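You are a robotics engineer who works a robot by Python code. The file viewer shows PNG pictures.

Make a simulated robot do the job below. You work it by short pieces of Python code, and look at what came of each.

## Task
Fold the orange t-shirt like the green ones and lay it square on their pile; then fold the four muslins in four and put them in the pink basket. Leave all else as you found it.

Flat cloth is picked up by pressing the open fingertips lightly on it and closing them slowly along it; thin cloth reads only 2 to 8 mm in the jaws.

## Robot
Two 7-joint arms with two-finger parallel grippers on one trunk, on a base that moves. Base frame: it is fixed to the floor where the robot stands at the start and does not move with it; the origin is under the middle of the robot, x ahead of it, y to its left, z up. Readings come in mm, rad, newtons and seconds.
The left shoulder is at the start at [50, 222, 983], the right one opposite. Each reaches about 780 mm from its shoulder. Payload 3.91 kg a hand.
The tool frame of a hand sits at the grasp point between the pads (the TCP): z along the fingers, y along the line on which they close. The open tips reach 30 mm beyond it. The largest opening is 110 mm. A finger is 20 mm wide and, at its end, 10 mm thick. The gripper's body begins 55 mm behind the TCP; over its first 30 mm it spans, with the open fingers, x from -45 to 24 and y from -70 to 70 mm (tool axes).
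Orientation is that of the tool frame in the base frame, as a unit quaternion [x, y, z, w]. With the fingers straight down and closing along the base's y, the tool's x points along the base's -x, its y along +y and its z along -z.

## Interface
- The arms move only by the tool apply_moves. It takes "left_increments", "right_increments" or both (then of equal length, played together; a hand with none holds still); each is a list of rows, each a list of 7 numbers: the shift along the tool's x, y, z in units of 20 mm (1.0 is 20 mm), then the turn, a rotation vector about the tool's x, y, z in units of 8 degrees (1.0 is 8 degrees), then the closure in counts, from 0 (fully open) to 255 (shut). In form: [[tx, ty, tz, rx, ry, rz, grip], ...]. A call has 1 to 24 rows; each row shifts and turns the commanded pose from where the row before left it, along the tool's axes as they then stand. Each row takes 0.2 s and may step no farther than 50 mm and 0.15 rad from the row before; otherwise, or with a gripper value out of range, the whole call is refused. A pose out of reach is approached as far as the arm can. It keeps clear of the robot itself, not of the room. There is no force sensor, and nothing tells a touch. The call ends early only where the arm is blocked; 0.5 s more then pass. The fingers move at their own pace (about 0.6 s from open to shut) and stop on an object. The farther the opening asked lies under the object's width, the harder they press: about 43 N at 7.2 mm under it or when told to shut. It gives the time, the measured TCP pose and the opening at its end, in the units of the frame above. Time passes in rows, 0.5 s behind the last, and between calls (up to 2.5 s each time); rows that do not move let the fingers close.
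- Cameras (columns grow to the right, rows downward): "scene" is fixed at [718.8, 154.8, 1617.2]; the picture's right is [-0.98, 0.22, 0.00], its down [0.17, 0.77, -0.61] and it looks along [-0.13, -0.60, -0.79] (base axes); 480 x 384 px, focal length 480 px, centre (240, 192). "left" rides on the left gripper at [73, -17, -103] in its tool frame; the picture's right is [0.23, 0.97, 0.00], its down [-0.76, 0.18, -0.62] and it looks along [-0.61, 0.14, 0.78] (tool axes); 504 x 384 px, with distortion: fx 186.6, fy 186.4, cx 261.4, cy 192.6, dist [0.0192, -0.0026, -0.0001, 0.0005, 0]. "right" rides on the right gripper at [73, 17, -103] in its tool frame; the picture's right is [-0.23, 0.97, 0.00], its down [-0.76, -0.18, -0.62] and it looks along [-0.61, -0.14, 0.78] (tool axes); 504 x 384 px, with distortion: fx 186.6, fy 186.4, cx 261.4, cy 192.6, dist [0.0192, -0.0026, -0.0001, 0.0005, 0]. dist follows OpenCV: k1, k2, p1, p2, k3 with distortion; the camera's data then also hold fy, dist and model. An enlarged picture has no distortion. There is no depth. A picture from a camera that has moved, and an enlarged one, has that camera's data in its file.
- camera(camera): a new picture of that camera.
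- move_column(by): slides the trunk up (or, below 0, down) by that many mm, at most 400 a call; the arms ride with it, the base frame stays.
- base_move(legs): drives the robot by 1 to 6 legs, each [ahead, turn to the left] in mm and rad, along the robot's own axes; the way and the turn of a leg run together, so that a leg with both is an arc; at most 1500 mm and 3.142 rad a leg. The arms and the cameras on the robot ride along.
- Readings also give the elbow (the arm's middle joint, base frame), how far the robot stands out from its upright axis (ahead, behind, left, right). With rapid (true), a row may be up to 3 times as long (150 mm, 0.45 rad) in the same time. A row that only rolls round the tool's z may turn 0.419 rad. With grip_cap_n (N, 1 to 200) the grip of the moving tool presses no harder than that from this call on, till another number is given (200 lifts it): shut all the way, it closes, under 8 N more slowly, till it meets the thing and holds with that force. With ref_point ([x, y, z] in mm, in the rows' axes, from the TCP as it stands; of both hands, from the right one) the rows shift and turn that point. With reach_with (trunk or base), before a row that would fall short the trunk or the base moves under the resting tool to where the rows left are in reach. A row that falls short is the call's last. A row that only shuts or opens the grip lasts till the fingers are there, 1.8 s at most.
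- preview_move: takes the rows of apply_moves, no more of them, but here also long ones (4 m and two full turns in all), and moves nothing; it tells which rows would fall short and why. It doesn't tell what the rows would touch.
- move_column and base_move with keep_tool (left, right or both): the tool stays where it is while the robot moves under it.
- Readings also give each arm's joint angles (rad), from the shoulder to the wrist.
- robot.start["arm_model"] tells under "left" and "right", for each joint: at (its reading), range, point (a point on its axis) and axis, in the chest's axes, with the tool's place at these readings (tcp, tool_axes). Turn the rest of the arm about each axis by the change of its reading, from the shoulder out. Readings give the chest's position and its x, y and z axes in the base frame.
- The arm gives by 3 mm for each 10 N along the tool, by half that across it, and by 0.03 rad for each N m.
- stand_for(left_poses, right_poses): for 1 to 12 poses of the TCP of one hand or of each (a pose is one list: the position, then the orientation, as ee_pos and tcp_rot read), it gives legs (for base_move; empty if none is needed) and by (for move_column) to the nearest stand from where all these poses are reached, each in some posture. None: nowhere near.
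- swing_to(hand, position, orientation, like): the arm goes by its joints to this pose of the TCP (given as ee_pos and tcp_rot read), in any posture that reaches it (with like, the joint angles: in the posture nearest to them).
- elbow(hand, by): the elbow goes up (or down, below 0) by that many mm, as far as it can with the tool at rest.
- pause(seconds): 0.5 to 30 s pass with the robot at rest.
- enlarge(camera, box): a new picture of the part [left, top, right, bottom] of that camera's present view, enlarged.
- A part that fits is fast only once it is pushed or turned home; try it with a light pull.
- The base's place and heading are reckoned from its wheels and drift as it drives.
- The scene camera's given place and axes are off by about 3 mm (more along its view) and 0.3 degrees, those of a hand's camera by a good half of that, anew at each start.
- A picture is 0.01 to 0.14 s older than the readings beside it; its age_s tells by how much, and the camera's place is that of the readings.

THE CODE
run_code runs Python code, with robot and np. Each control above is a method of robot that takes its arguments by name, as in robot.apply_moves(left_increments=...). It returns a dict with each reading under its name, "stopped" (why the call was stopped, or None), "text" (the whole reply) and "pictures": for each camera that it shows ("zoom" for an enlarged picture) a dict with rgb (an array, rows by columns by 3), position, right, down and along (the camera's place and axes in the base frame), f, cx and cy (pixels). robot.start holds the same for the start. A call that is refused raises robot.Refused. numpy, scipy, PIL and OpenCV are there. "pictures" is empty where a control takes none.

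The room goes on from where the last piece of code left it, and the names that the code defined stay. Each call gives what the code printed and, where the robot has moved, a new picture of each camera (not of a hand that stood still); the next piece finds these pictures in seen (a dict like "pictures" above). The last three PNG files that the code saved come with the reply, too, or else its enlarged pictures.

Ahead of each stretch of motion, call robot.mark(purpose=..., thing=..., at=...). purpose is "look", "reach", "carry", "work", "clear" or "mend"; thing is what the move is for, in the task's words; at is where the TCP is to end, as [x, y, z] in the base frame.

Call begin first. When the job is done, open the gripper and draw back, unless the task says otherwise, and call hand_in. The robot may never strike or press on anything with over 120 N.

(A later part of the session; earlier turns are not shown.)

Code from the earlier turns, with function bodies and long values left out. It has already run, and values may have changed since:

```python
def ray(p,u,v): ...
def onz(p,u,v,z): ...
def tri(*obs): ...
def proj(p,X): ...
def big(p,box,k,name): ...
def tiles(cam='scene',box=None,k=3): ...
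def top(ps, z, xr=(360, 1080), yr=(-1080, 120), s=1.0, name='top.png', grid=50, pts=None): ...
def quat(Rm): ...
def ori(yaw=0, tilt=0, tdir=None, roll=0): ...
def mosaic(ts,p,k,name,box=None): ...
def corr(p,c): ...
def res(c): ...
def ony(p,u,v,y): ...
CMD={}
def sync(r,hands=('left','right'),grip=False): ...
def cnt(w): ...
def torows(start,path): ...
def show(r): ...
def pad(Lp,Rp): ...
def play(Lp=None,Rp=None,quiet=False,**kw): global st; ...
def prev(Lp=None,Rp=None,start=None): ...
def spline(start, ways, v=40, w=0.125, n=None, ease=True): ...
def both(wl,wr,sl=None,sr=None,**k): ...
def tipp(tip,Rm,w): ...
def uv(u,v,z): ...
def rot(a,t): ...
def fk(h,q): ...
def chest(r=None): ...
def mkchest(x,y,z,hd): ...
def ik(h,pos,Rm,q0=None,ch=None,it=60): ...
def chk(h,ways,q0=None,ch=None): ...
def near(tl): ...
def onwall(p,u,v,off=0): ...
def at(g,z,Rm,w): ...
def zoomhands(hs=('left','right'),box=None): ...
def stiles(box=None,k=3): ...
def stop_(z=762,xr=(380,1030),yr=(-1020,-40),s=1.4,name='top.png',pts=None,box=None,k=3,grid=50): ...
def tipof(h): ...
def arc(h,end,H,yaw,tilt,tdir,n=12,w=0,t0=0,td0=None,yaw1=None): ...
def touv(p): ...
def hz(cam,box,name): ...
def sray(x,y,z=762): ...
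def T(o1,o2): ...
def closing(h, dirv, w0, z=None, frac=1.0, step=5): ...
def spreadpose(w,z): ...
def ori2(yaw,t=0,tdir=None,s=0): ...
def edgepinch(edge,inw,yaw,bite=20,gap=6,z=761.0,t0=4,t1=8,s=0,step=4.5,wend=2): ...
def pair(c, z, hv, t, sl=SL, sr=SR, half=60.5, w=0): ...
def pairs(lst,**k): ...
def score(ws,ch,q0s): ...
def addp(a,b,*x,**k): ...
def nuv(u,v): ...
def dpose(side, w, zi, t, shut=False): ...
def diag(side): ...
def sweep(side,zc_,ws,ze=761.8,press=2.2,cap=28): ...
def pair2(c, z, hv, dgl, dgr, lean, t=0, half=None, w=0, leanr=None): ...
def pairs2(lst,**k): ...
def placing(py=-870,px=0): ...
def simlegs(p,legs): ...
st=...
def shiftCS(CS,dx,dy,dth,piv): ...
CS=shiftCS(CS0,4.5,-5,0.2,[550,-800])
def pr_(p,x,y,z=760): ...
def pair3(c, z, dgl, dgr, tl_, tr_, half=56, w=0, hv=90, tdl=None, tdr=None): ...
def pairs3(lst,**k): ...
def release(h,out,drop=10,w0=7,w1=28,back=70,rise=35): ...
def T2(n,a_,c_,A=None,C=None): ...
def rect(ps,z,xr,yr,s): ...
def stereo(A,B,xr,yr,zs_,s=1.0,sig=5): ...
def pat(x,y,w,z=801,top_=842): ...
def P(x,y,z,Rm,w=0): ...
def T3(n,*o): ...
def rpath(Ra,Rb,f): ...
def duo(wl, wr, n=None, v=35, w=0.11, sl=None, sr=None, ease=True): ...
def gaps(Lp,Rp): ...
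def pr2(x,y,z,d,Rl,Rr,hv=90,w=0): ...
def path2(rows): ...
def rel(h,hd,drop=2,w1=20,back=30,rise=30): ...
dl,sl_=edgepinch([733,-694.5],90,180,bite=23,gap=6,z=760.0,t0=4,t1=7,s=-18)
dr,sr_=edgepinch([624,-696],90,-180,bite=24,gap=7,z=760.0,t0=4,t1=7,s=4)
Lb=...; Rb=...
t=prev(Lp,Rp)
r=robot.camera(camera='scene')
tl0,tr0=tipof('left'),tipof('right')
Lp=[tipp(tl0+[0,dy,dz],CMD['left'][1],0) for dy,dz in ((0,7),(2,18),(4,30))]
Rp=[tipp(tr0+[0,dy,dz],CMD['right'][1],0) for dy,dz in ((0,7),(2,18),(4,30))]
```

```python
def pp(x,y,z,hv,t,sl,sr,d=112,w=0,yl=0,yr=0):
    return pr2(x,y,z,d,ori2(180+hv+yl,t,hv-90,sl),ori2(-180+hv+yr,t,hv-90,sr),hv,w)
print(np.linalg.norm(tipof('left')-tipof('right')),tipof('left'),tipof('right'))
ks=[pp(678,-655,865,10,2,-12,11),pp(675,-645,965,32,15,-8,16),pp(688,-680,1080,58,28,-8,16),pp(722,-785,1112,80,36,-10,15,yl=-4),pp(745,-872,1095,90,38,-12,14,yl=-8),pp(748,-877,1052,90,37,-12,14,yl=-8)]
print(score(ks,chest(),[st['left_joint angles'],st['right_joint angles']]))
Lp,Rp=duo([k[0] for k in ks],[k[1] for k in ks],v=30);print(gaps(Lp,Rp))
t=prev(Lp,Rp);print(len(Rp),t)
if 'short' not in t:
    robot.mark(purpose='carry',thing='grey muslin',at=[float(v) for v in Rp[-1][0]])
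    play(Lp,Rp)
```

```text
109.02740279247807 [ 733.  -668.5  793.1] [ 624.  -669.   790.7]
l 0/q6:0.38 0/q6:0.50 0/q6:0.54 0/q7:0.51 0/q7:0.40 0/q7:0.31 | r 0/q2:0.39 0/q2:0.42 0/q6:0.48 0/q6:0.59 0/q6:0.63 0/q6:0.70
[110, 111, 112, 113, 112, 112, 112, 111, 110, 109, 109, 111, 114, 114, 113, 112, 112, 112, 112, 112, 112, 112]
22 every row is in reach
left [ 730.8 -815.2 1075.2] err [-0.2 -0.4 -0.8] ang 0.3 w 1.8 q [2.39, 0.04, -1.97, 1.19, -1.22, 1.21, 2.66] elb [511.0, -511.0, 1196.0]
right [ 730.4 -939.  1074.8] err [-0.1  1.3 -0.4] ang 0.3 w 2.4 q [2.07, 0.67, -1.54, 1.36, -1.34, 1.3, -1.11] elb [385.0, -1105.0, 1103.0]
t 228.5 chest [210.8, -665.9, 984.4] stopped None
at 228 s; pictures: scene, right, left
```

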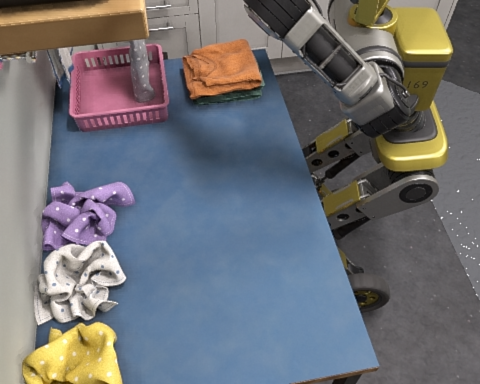

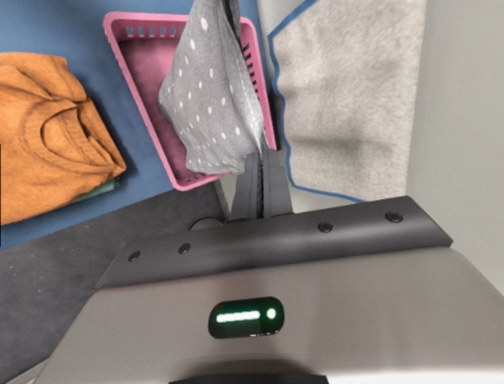

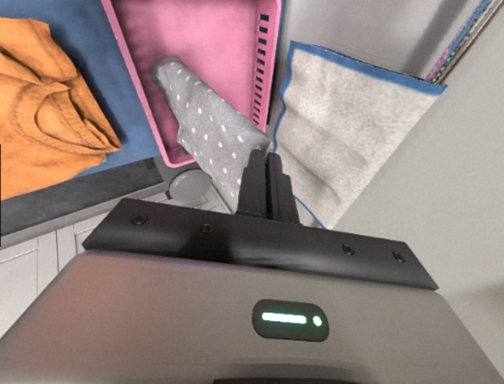

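```python
za=hz('right',[90,0,350,198],'a.png'); zl=hz('left',[80,0,340,198],'c.png'); zc=corr(hz('scene',[55,30,185,134],'b.png'),CS)
```

```text
at 229 s; pictures: a.png, c.png, b.png
```

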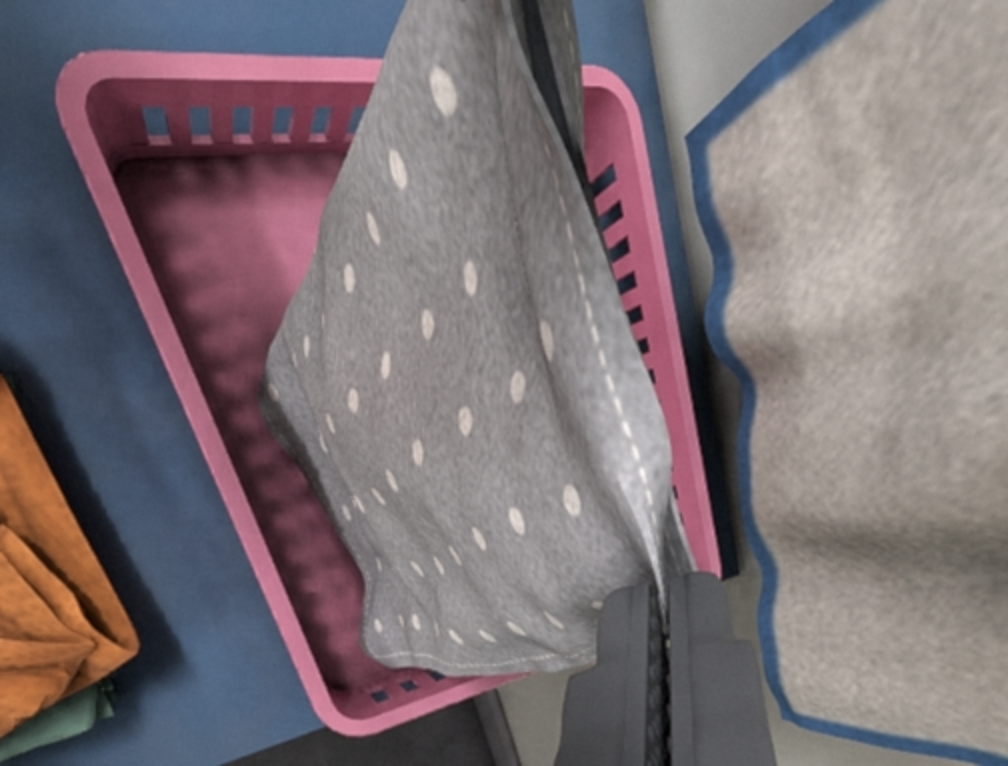

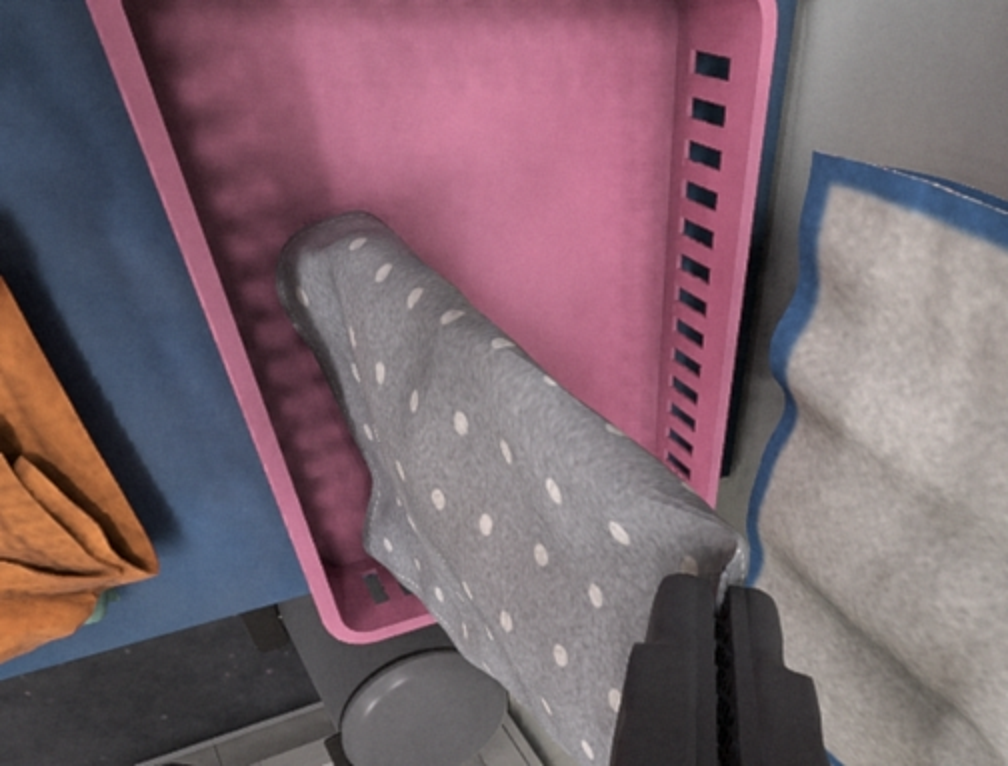

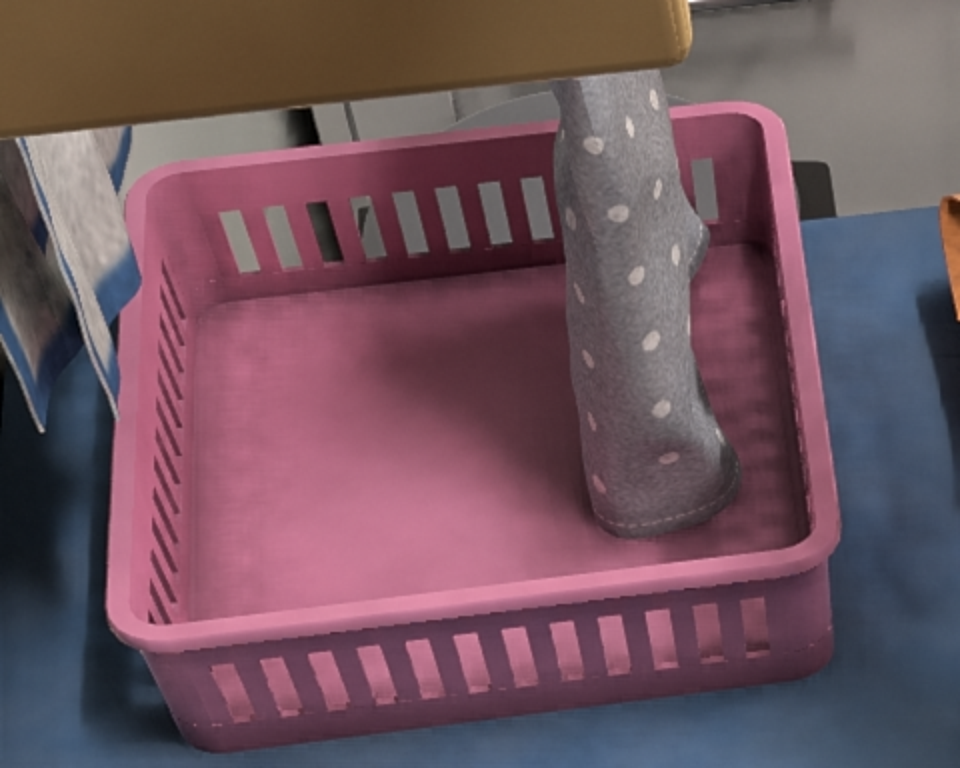

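```python
T3('towel',(zl,(815,152)),(za,(687,135)));T3('hem',(zc,(660,535)),(zl,(335,213)));T3('dot',(zc,(668,458)),(zl,(305,295)));T3('dot',(zc,(599,484)),(zl,(358,244)))
T3('right low',(za,(378,626)),(zl,(388,545)))
for n,(u,v) in dict(fr=(200,315),nr=(765,243),fl=(192,615),nl=(805,530)).items(): print(n,onz(zc,u/2,v/2,764))
print(onz(za,122/2,163/2,764),onz(za,335/2,690/2,764),onz(zl,665/2,300/2,764),onz(zl,675/2,20/2,764))
T3('rim corner nr',(za,(340,730)),(zl,(345,638)))
```

```text
towel [ 919.3 -791.   874.8] [0.3, 0.3]
hem [ 761.4 -827.7  764.1] [0.1, 0.1]
dot [ 747.  -854.3  773. ] [7.6, 7.6]
dot [ 771.7 -836.6  779.7] [7.7, 7.7]
right low [ 737.1 -954.4  807.3] [0.1, 0.1]
fr [ 918.5 -985.   764. ]
nr [ 707.1 -983.9  764. ]
fl [ 923.6 -820.6  764. ]
nl [ 710.9 -819.7  764. ]
[ 718.3 -753.5  764. ] [ 711.7 -985.9  764. ] [ 925.8 -881.6  764. ] [ 924.8 -768.9  764. ]
rim corner nr [ 701.5 -992.2  818.6] [0.0, 0.0]
at 229 s; pictures: none, as the robot has not moved
```

```python
ks=[pp(728,-876,1066,90,37,-12,14,yl=-8),pp(770,-876,1040,90,37,-12,14,yl=-8),pp(830,-876,980,90,38,-12,14,yl=-8),pp(882,-876,905,90,39,-12,14,yl=-8)]
Lp,Rp=duo([k[0] for k in ks],[k[1] for k in ks],v=20)
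t=prev(Lp,Rp);print(len(Rp),t)
if 'short' not in t:
    robot.mark(purpose='work',thing='grey muslin',at=[float(v) for v in Rp[-1][0]])
    play(Lp,Rp)
    za=hz('right',[40,0,340,229],'a.png'); zl=hz('left',[40,0,340,229],'c.png'); zc=corr(hz('scene',[55,30,185,134],'b.png'),CS)
```

```text
14 every row is in reach
left [ 863.9 -814.8  928.3] err [-0.3 -1.  -0.1] ang 0.2 w 1.8 q [1.97, -0.05, -2.1, 0.83, -1.37, 0.95, 2.48] elb [572.0, -550.0, 1090.0]
right [ 864.3 -938.2  926.8] err [ 0.6  1.1 -0.8] ang 0.3 w 2.4 q [1.72, 0.36, -1.56, 0.84, -1.42, 1.0, -1.41] elb [468.0, -1040.0, 1028.0]
t 232.3 chest [210.9, -665.9, 984.5] stopped None
at 232 s; pictures: scene, right, left, a.png, c.png, b.png
```

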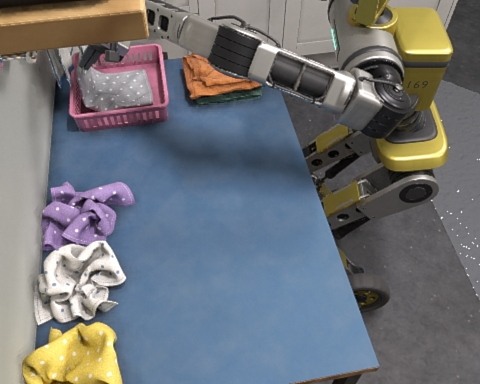

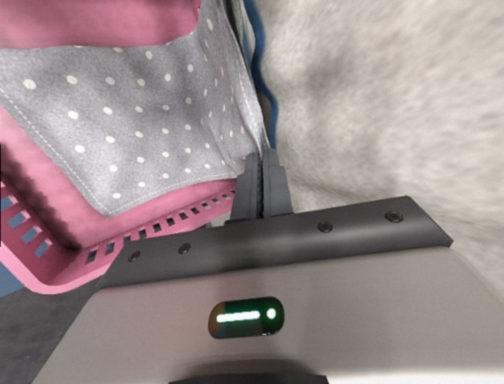

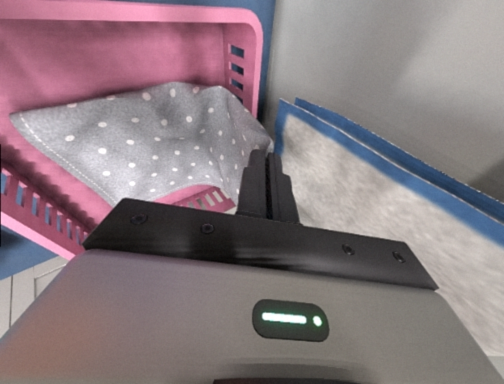

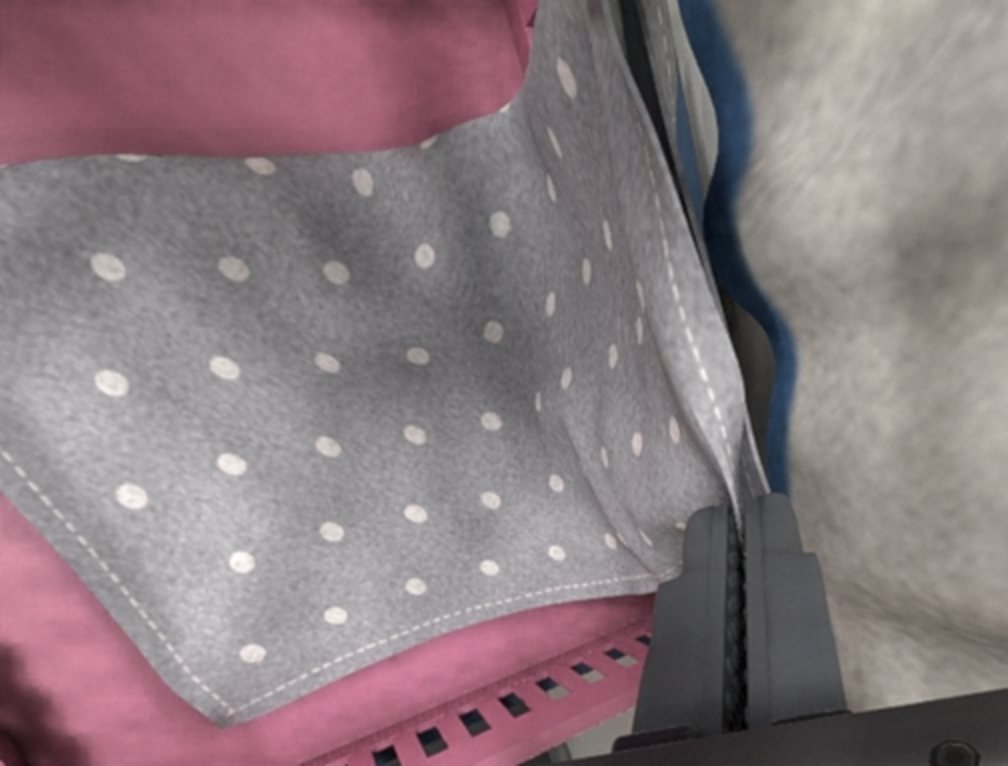

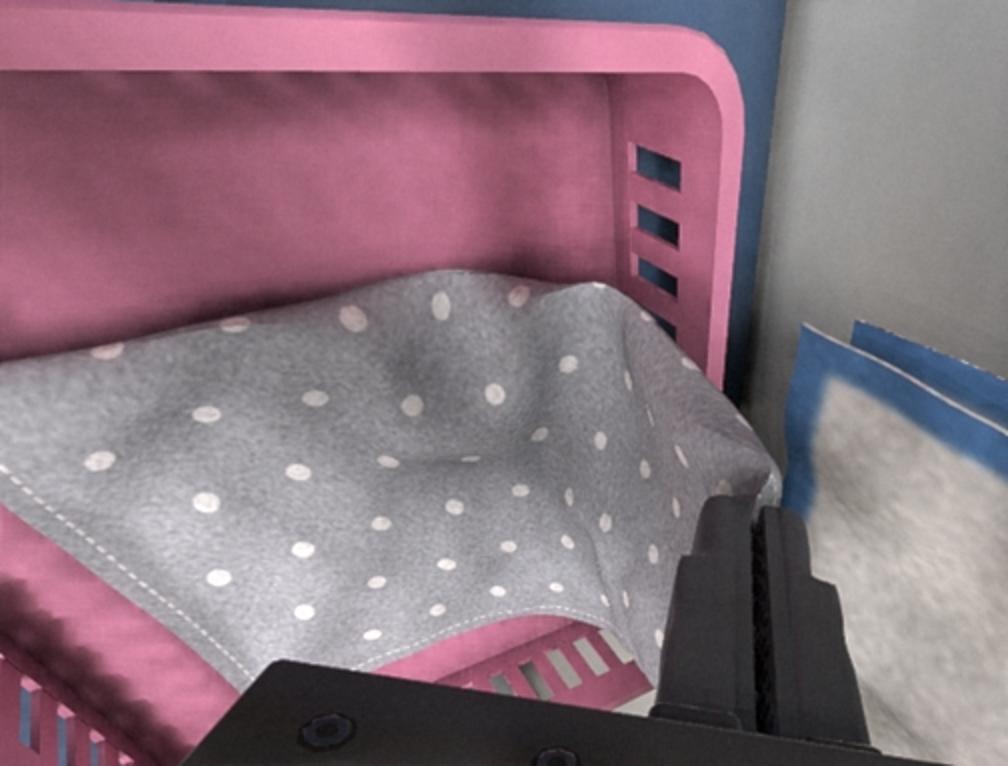

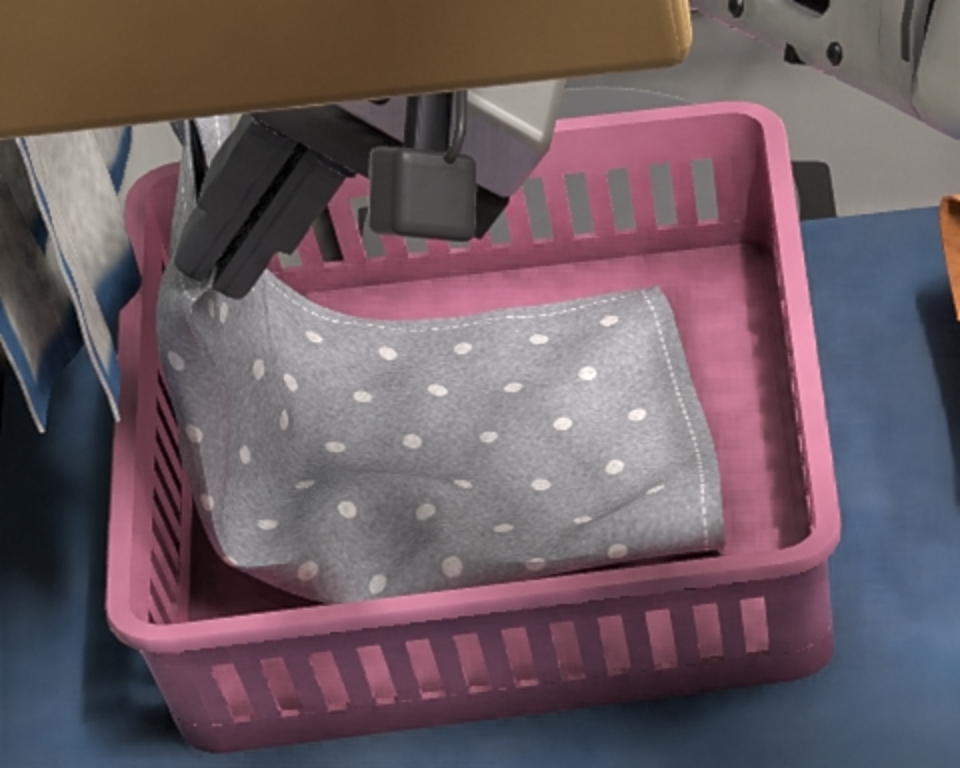

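```python
T3('foldcorner',(zc,(722,550)),(seen['left'],(20,230)));T3('freecorner',(zc,(660,287)),(za,(222,726)));T3('dot',(zc,(610,321)),(za,(252,654)));T3('dot',(zc,(637,414)),(za,(131,496)));T3('dot',(zc,(452,566)),(zl,(352,319)));T3('dot',(zc,(410,441)),(za,(327,363)))
print(onz(zc,722/2,550/2,768),onz(zc,660/2,287/2,768))
top([zc],770,xr=(690,950),yr=(-1010,-740),s=3,name='top.png');
```

```text
foldcorner [ 739.2 -813.7  766.8] [1.8, 1.8]
freecorner [ 750.2 -967.2  762.3] [1.6, 1.6]
dot [ 769.5 -946.5  766.2] [0.8, 0.8]
dot [ 764.  -890.2  767.4] [0.6, 0.6]
dot [ 833.  -813.8  775.5] [0.4, 0.4]
dot [ 834.4 -866.8  787.9] [7.3, 7.3]
[ 740.6 -810.9  768. ] [ 748.6 -960.5  768. ]
at 232 s; pictures: top.png
```

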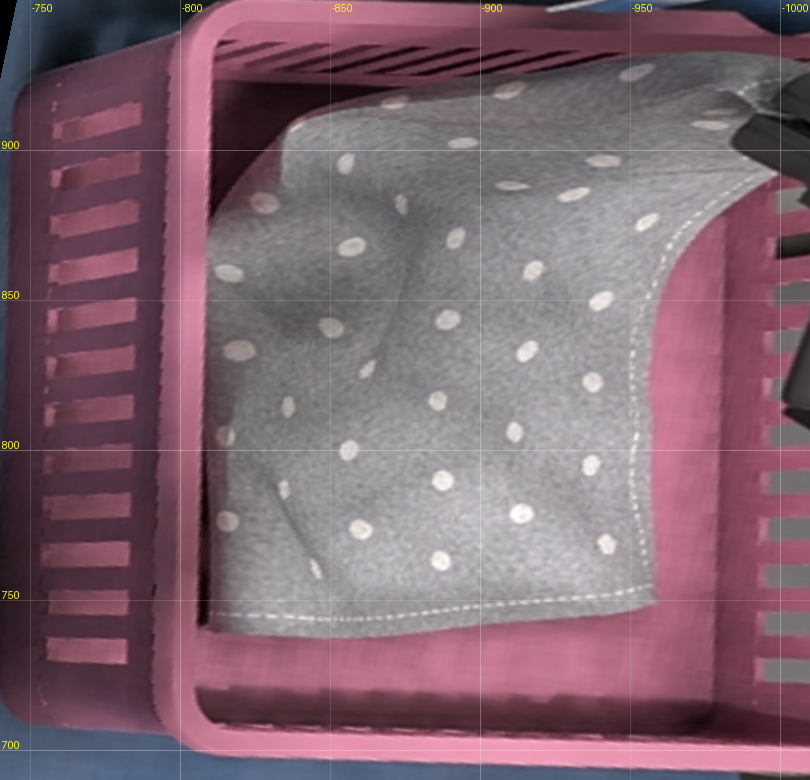

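```python
ks=[pp(848,-879,882,91,34,-12,14,yl=-8),pp(806,-883,842,93,27,-12,14,yl=-10),pp(778,-886,805,95,22,-12,14,yl=-12),pp(760,-888,780,97,19,-12,14,yl=-14,d=113)]
print(score(ks,chest(),[st['left_joint angles'],st['right_joint angles']]))
Lp,Rp=duo([k[0] for k in ks],[k[1] for k in ks],v=20)
t=prev(Lp,Rp);print(len(Rp),t)
if 'short' not in t:
    robot.mark(purpose='work',thing='grey muslin',at=[float(v) for v in Rp[-1][0]])
    play(Lp,Rp)
    za=hz('right',[130,0,400,206],'a.png'); zl=hz('left',[150,30,420,236],'c.png'); zc=corr(hz('scene',[55,30,185,134],'b.png'),CS)
```

```text
l 0/q7:0.40 0/q7:0.30 0/q7:0.25 0/q7:0.21 | r 0/q2:0.86 0/q6:0.88 0/q6:0.84 0/q6:0.82
11 every row is in reach
left [ 744.  -828.3  807.8] err [-0.3 -1.4 -0.4] ang 0.4 w 1.8 q [1.92, -0.02, -2.13, 1.19, -1.28, 0.96, 2.77] elb [579.0, -543.0, 1075.0]
right [ 758.4 -951.3  807.3] err [ 0.   1.1 -0.2] ang 0.3 w 2.4 q [1.62, 0.59, -1.67, 1.21, -1.34, 1.14, -1.38] elb [431.0, -1096.0, 995.0]
t 235.0 chest [210.9, -665.9, 983.9] stopped None
at 235 s; pictures: scene, right, left, a.png, c.png, b.png
```

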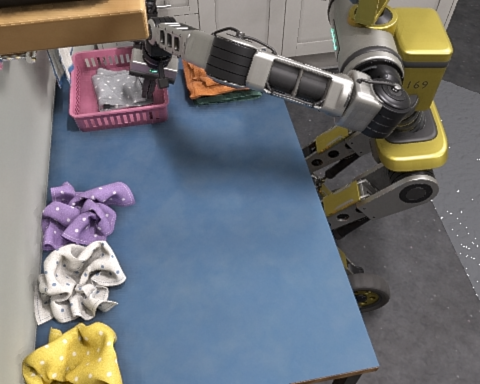

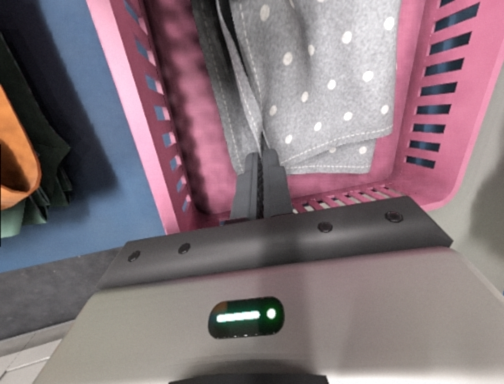

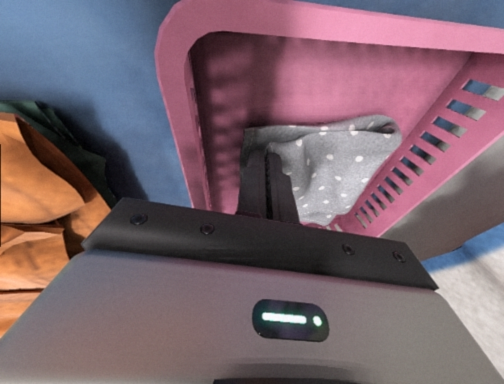

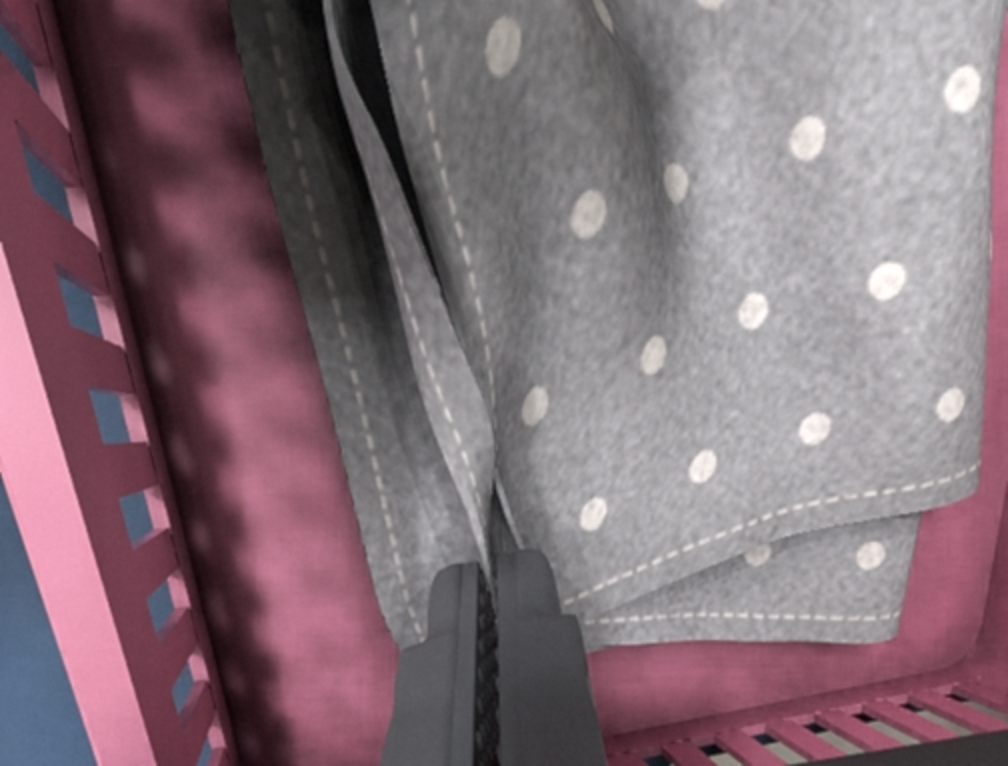

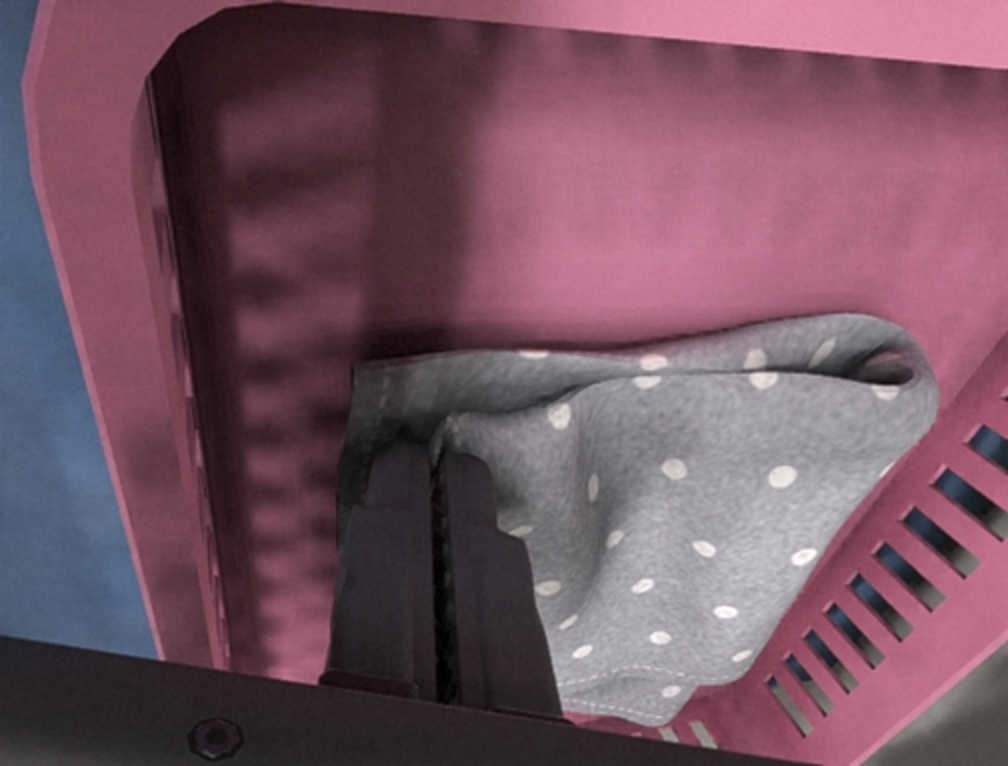

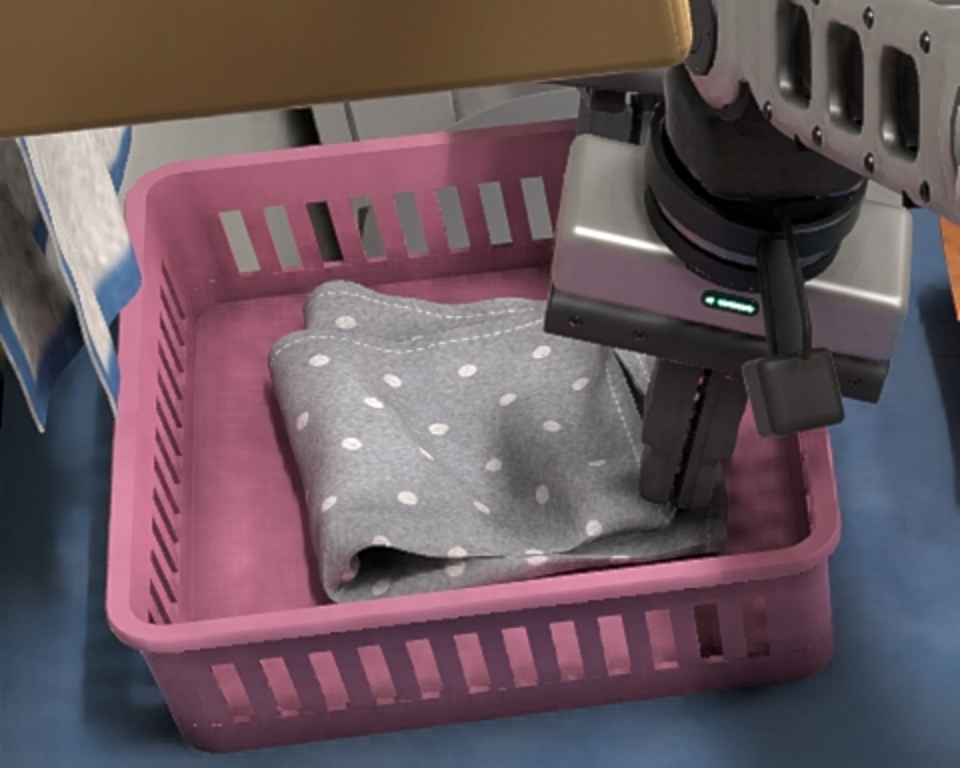

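```python
La=rel('left',7,drop=1,w1=18,back=14,rise=42);Ra=rel('right',7,drop=2,w1=18,back=18,rise=42)
t=prev(La,Ra);print(t)
if 'short' not in t:
    robot.mark(purpose='clear',thing='grey muslin',at=[float(v) for v in Ra[-1][0]])
    play(La,Ra)
    za=hz('right',[130,0,400,206],'a.png'); zc=corr(hz('scene',[55,30,185,134],'b.png'),CS); zp=corr(hz('scene',[35,170,145,258],'c.png'),CS)
```

```text
every row is in reach
left [ 737.7 -830.   851.5] err [-0.2 -0.4 -0.3] ang 0.4 w 17.8 q [1.99, -0.01, -2.08, 1.2, -1.23, 1.05, 2.74] elb [573.0, -538.0, 1096.0]
right [ 747.8 -953.   850.2] err [-0.2  0.7  0.1] ang 0.3 w 17.4 q [1.7, 0.63, -1.65, 1.26, -1.33, 1.22, -1.34] elb [422.0, -1103.0, 1014.0]
t 236.4 chest [211.1, -666.0, 983.8] stopped None
at 236 s; pictures: scene, right, left, a.png, b.png, c.png
```

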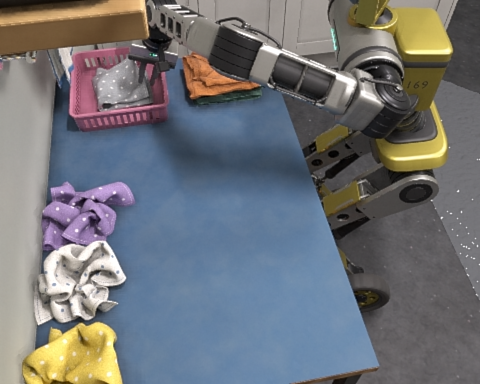

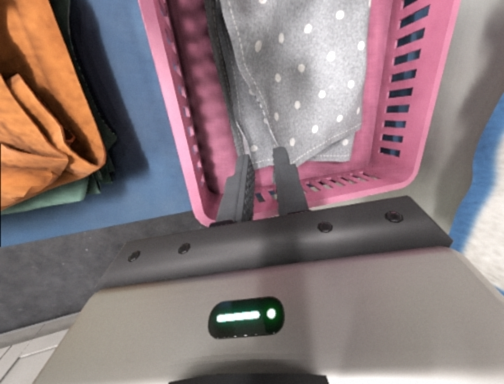

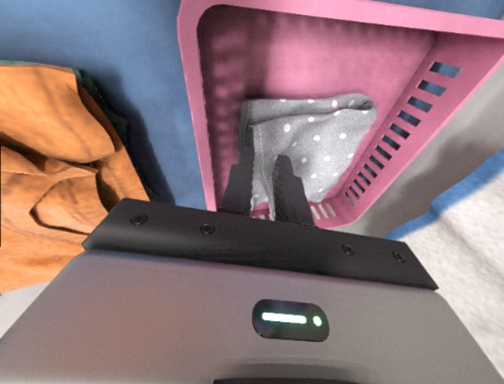

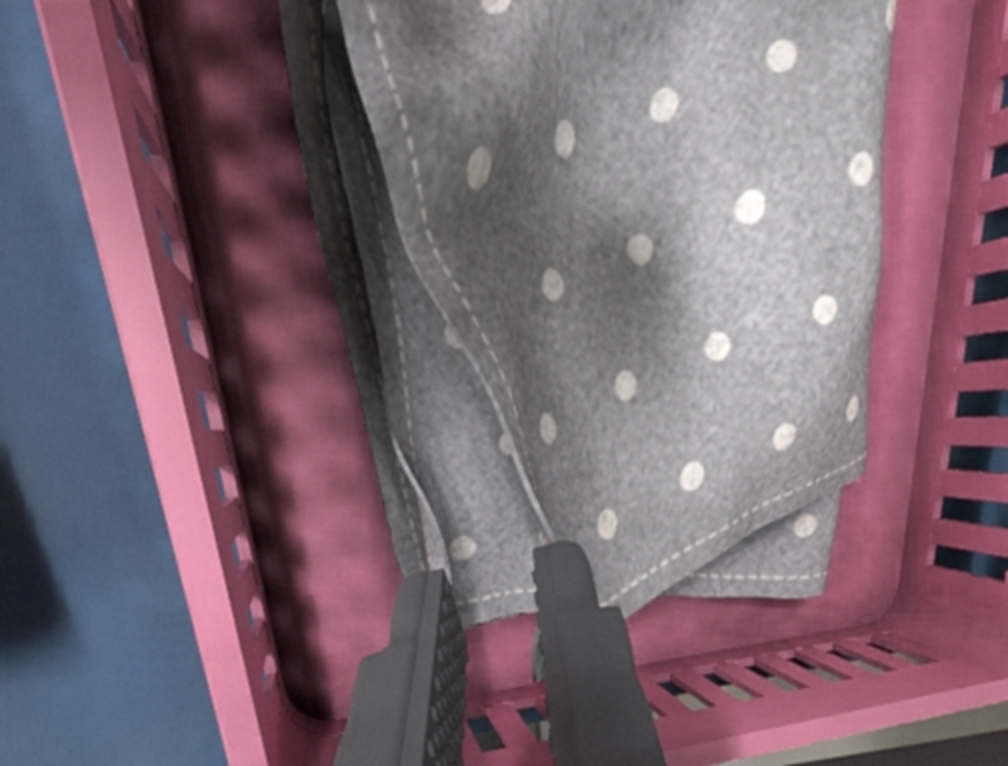

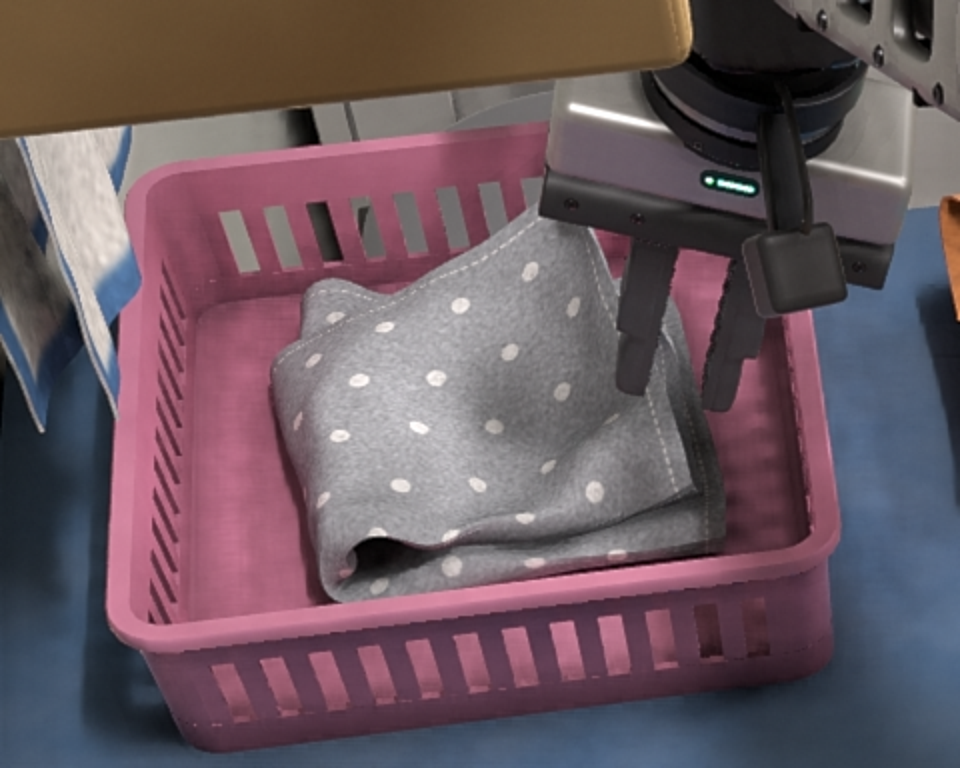

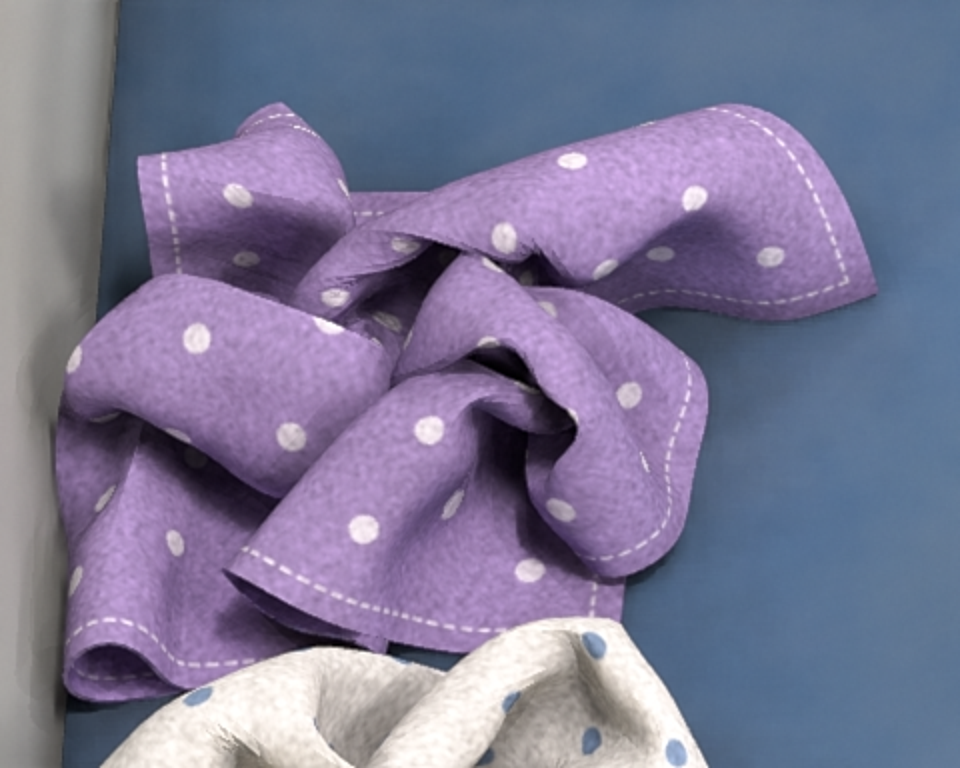

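```python
za=hz('right',[215,110,335,201],'a.png'); zc=corr(hz('scene',[100,35,180,99],'b.png'),CS); zl=hz('left',[215,140,355,247],'c.png')
```

```text
at 236 s; pictures: a.png, b.png, c.png
```

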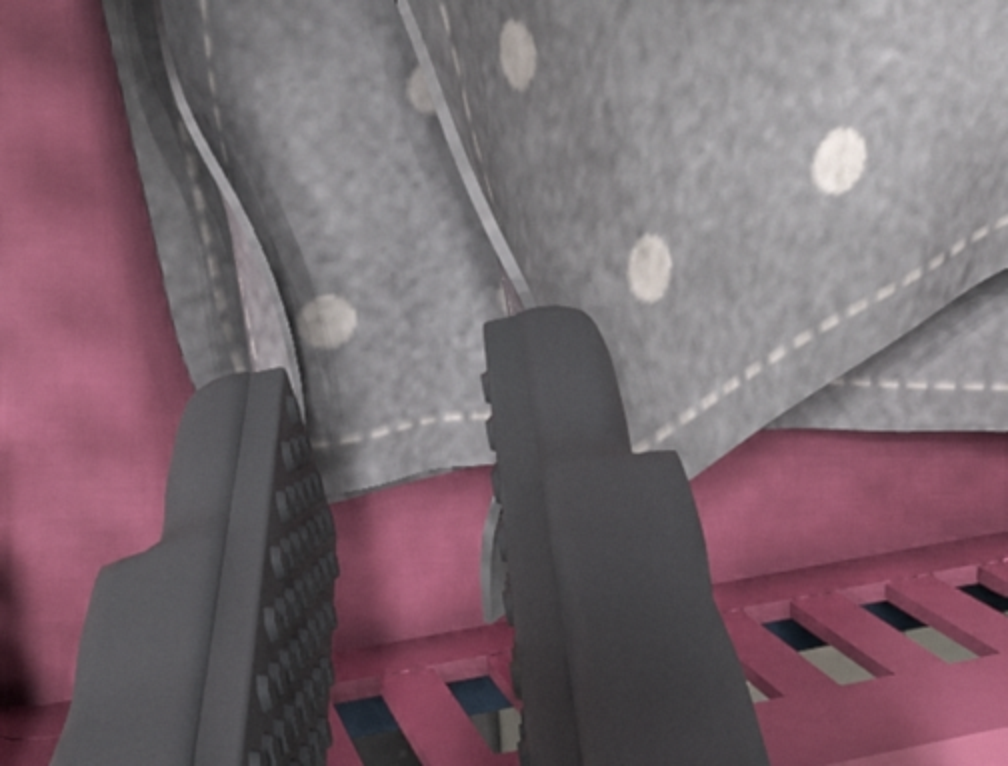

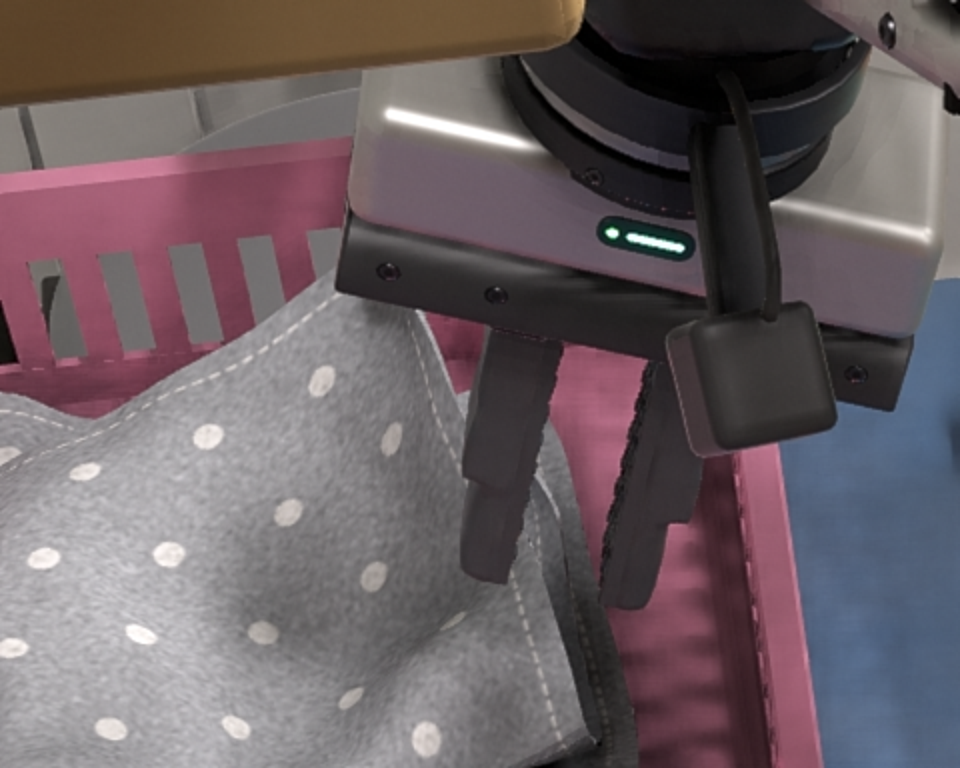

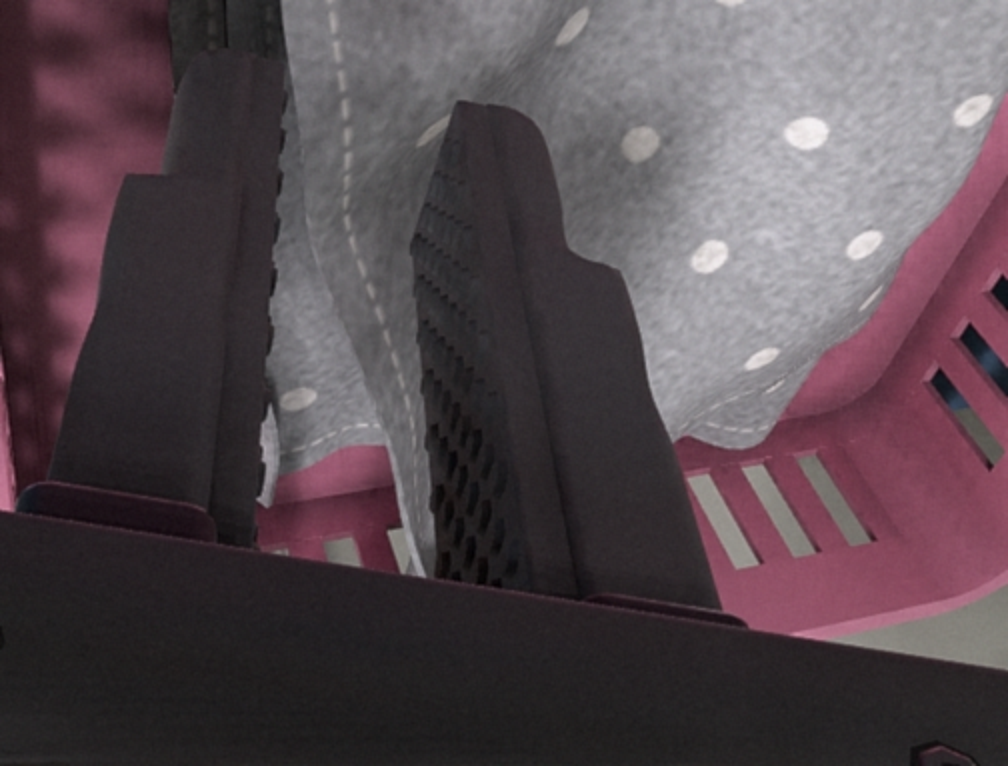

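```python
print(tipof('left'),tipof('right'))
RRm=ori2(-83,14,7,18);RLm=ori2(252,14,0,-27)
wl=[P(765,-868,822,ori2(257,16,4,-21),6),P(777,-895,800,RLm,0),P(778,-897,778,RLm,0),P(778,-897,770.5,RLm,0)]
wr=[P(753,-946,802,ori2(-83,16,7,17),18),P(751,-946,786,RRm,18),P(751,-946,785,RRm,18),P(751,-946,785,RRm,18)]
Lp,Rp=duo(wl,wr,v=18)
t=prev(Lp,Rp);print(len(Rp),t)
if 'short' not in t:
    robot.mark(purpose='mend',thing='grey muslin',at=[float(v) for v in Lp[-1][0]])
    play(Lp,Rp)
    za=hz('right',[150,20,390,203],'a.png'); zc=corr(hz('scene',[70,40,180,128],'b.png'),CS); zl=hz('left',[170,80,390,248],'c.png')
```

```text
[ 746.7 -834.7  823.5] [ 756.5 -945.4  822.6]
7 every row is in reach
left [ 775.2 -885.3  799.8] err [-0.4 -1.3  2.3] ang 0.5 w 0.0 q [1.64, -0.12, -1.86, 0.65, -1.07, 1.03, 2.09] elb [581.0, -577.0, 999.0]
right [ 744.6 -955.3  812.8] err [-0.7  0.7  0.1] ang 0.3 w 17.4 q [1.61, 0.6, -1.63, 1.16, -1.26, 1.25, -1.43] elb [430.0, -1097.0, 993.0]
t 238.2 chest [210.6, -665.8, 984.0] stopped None
at 238 s; pictures: scene, right, left, a.png, b.png, c.png
```

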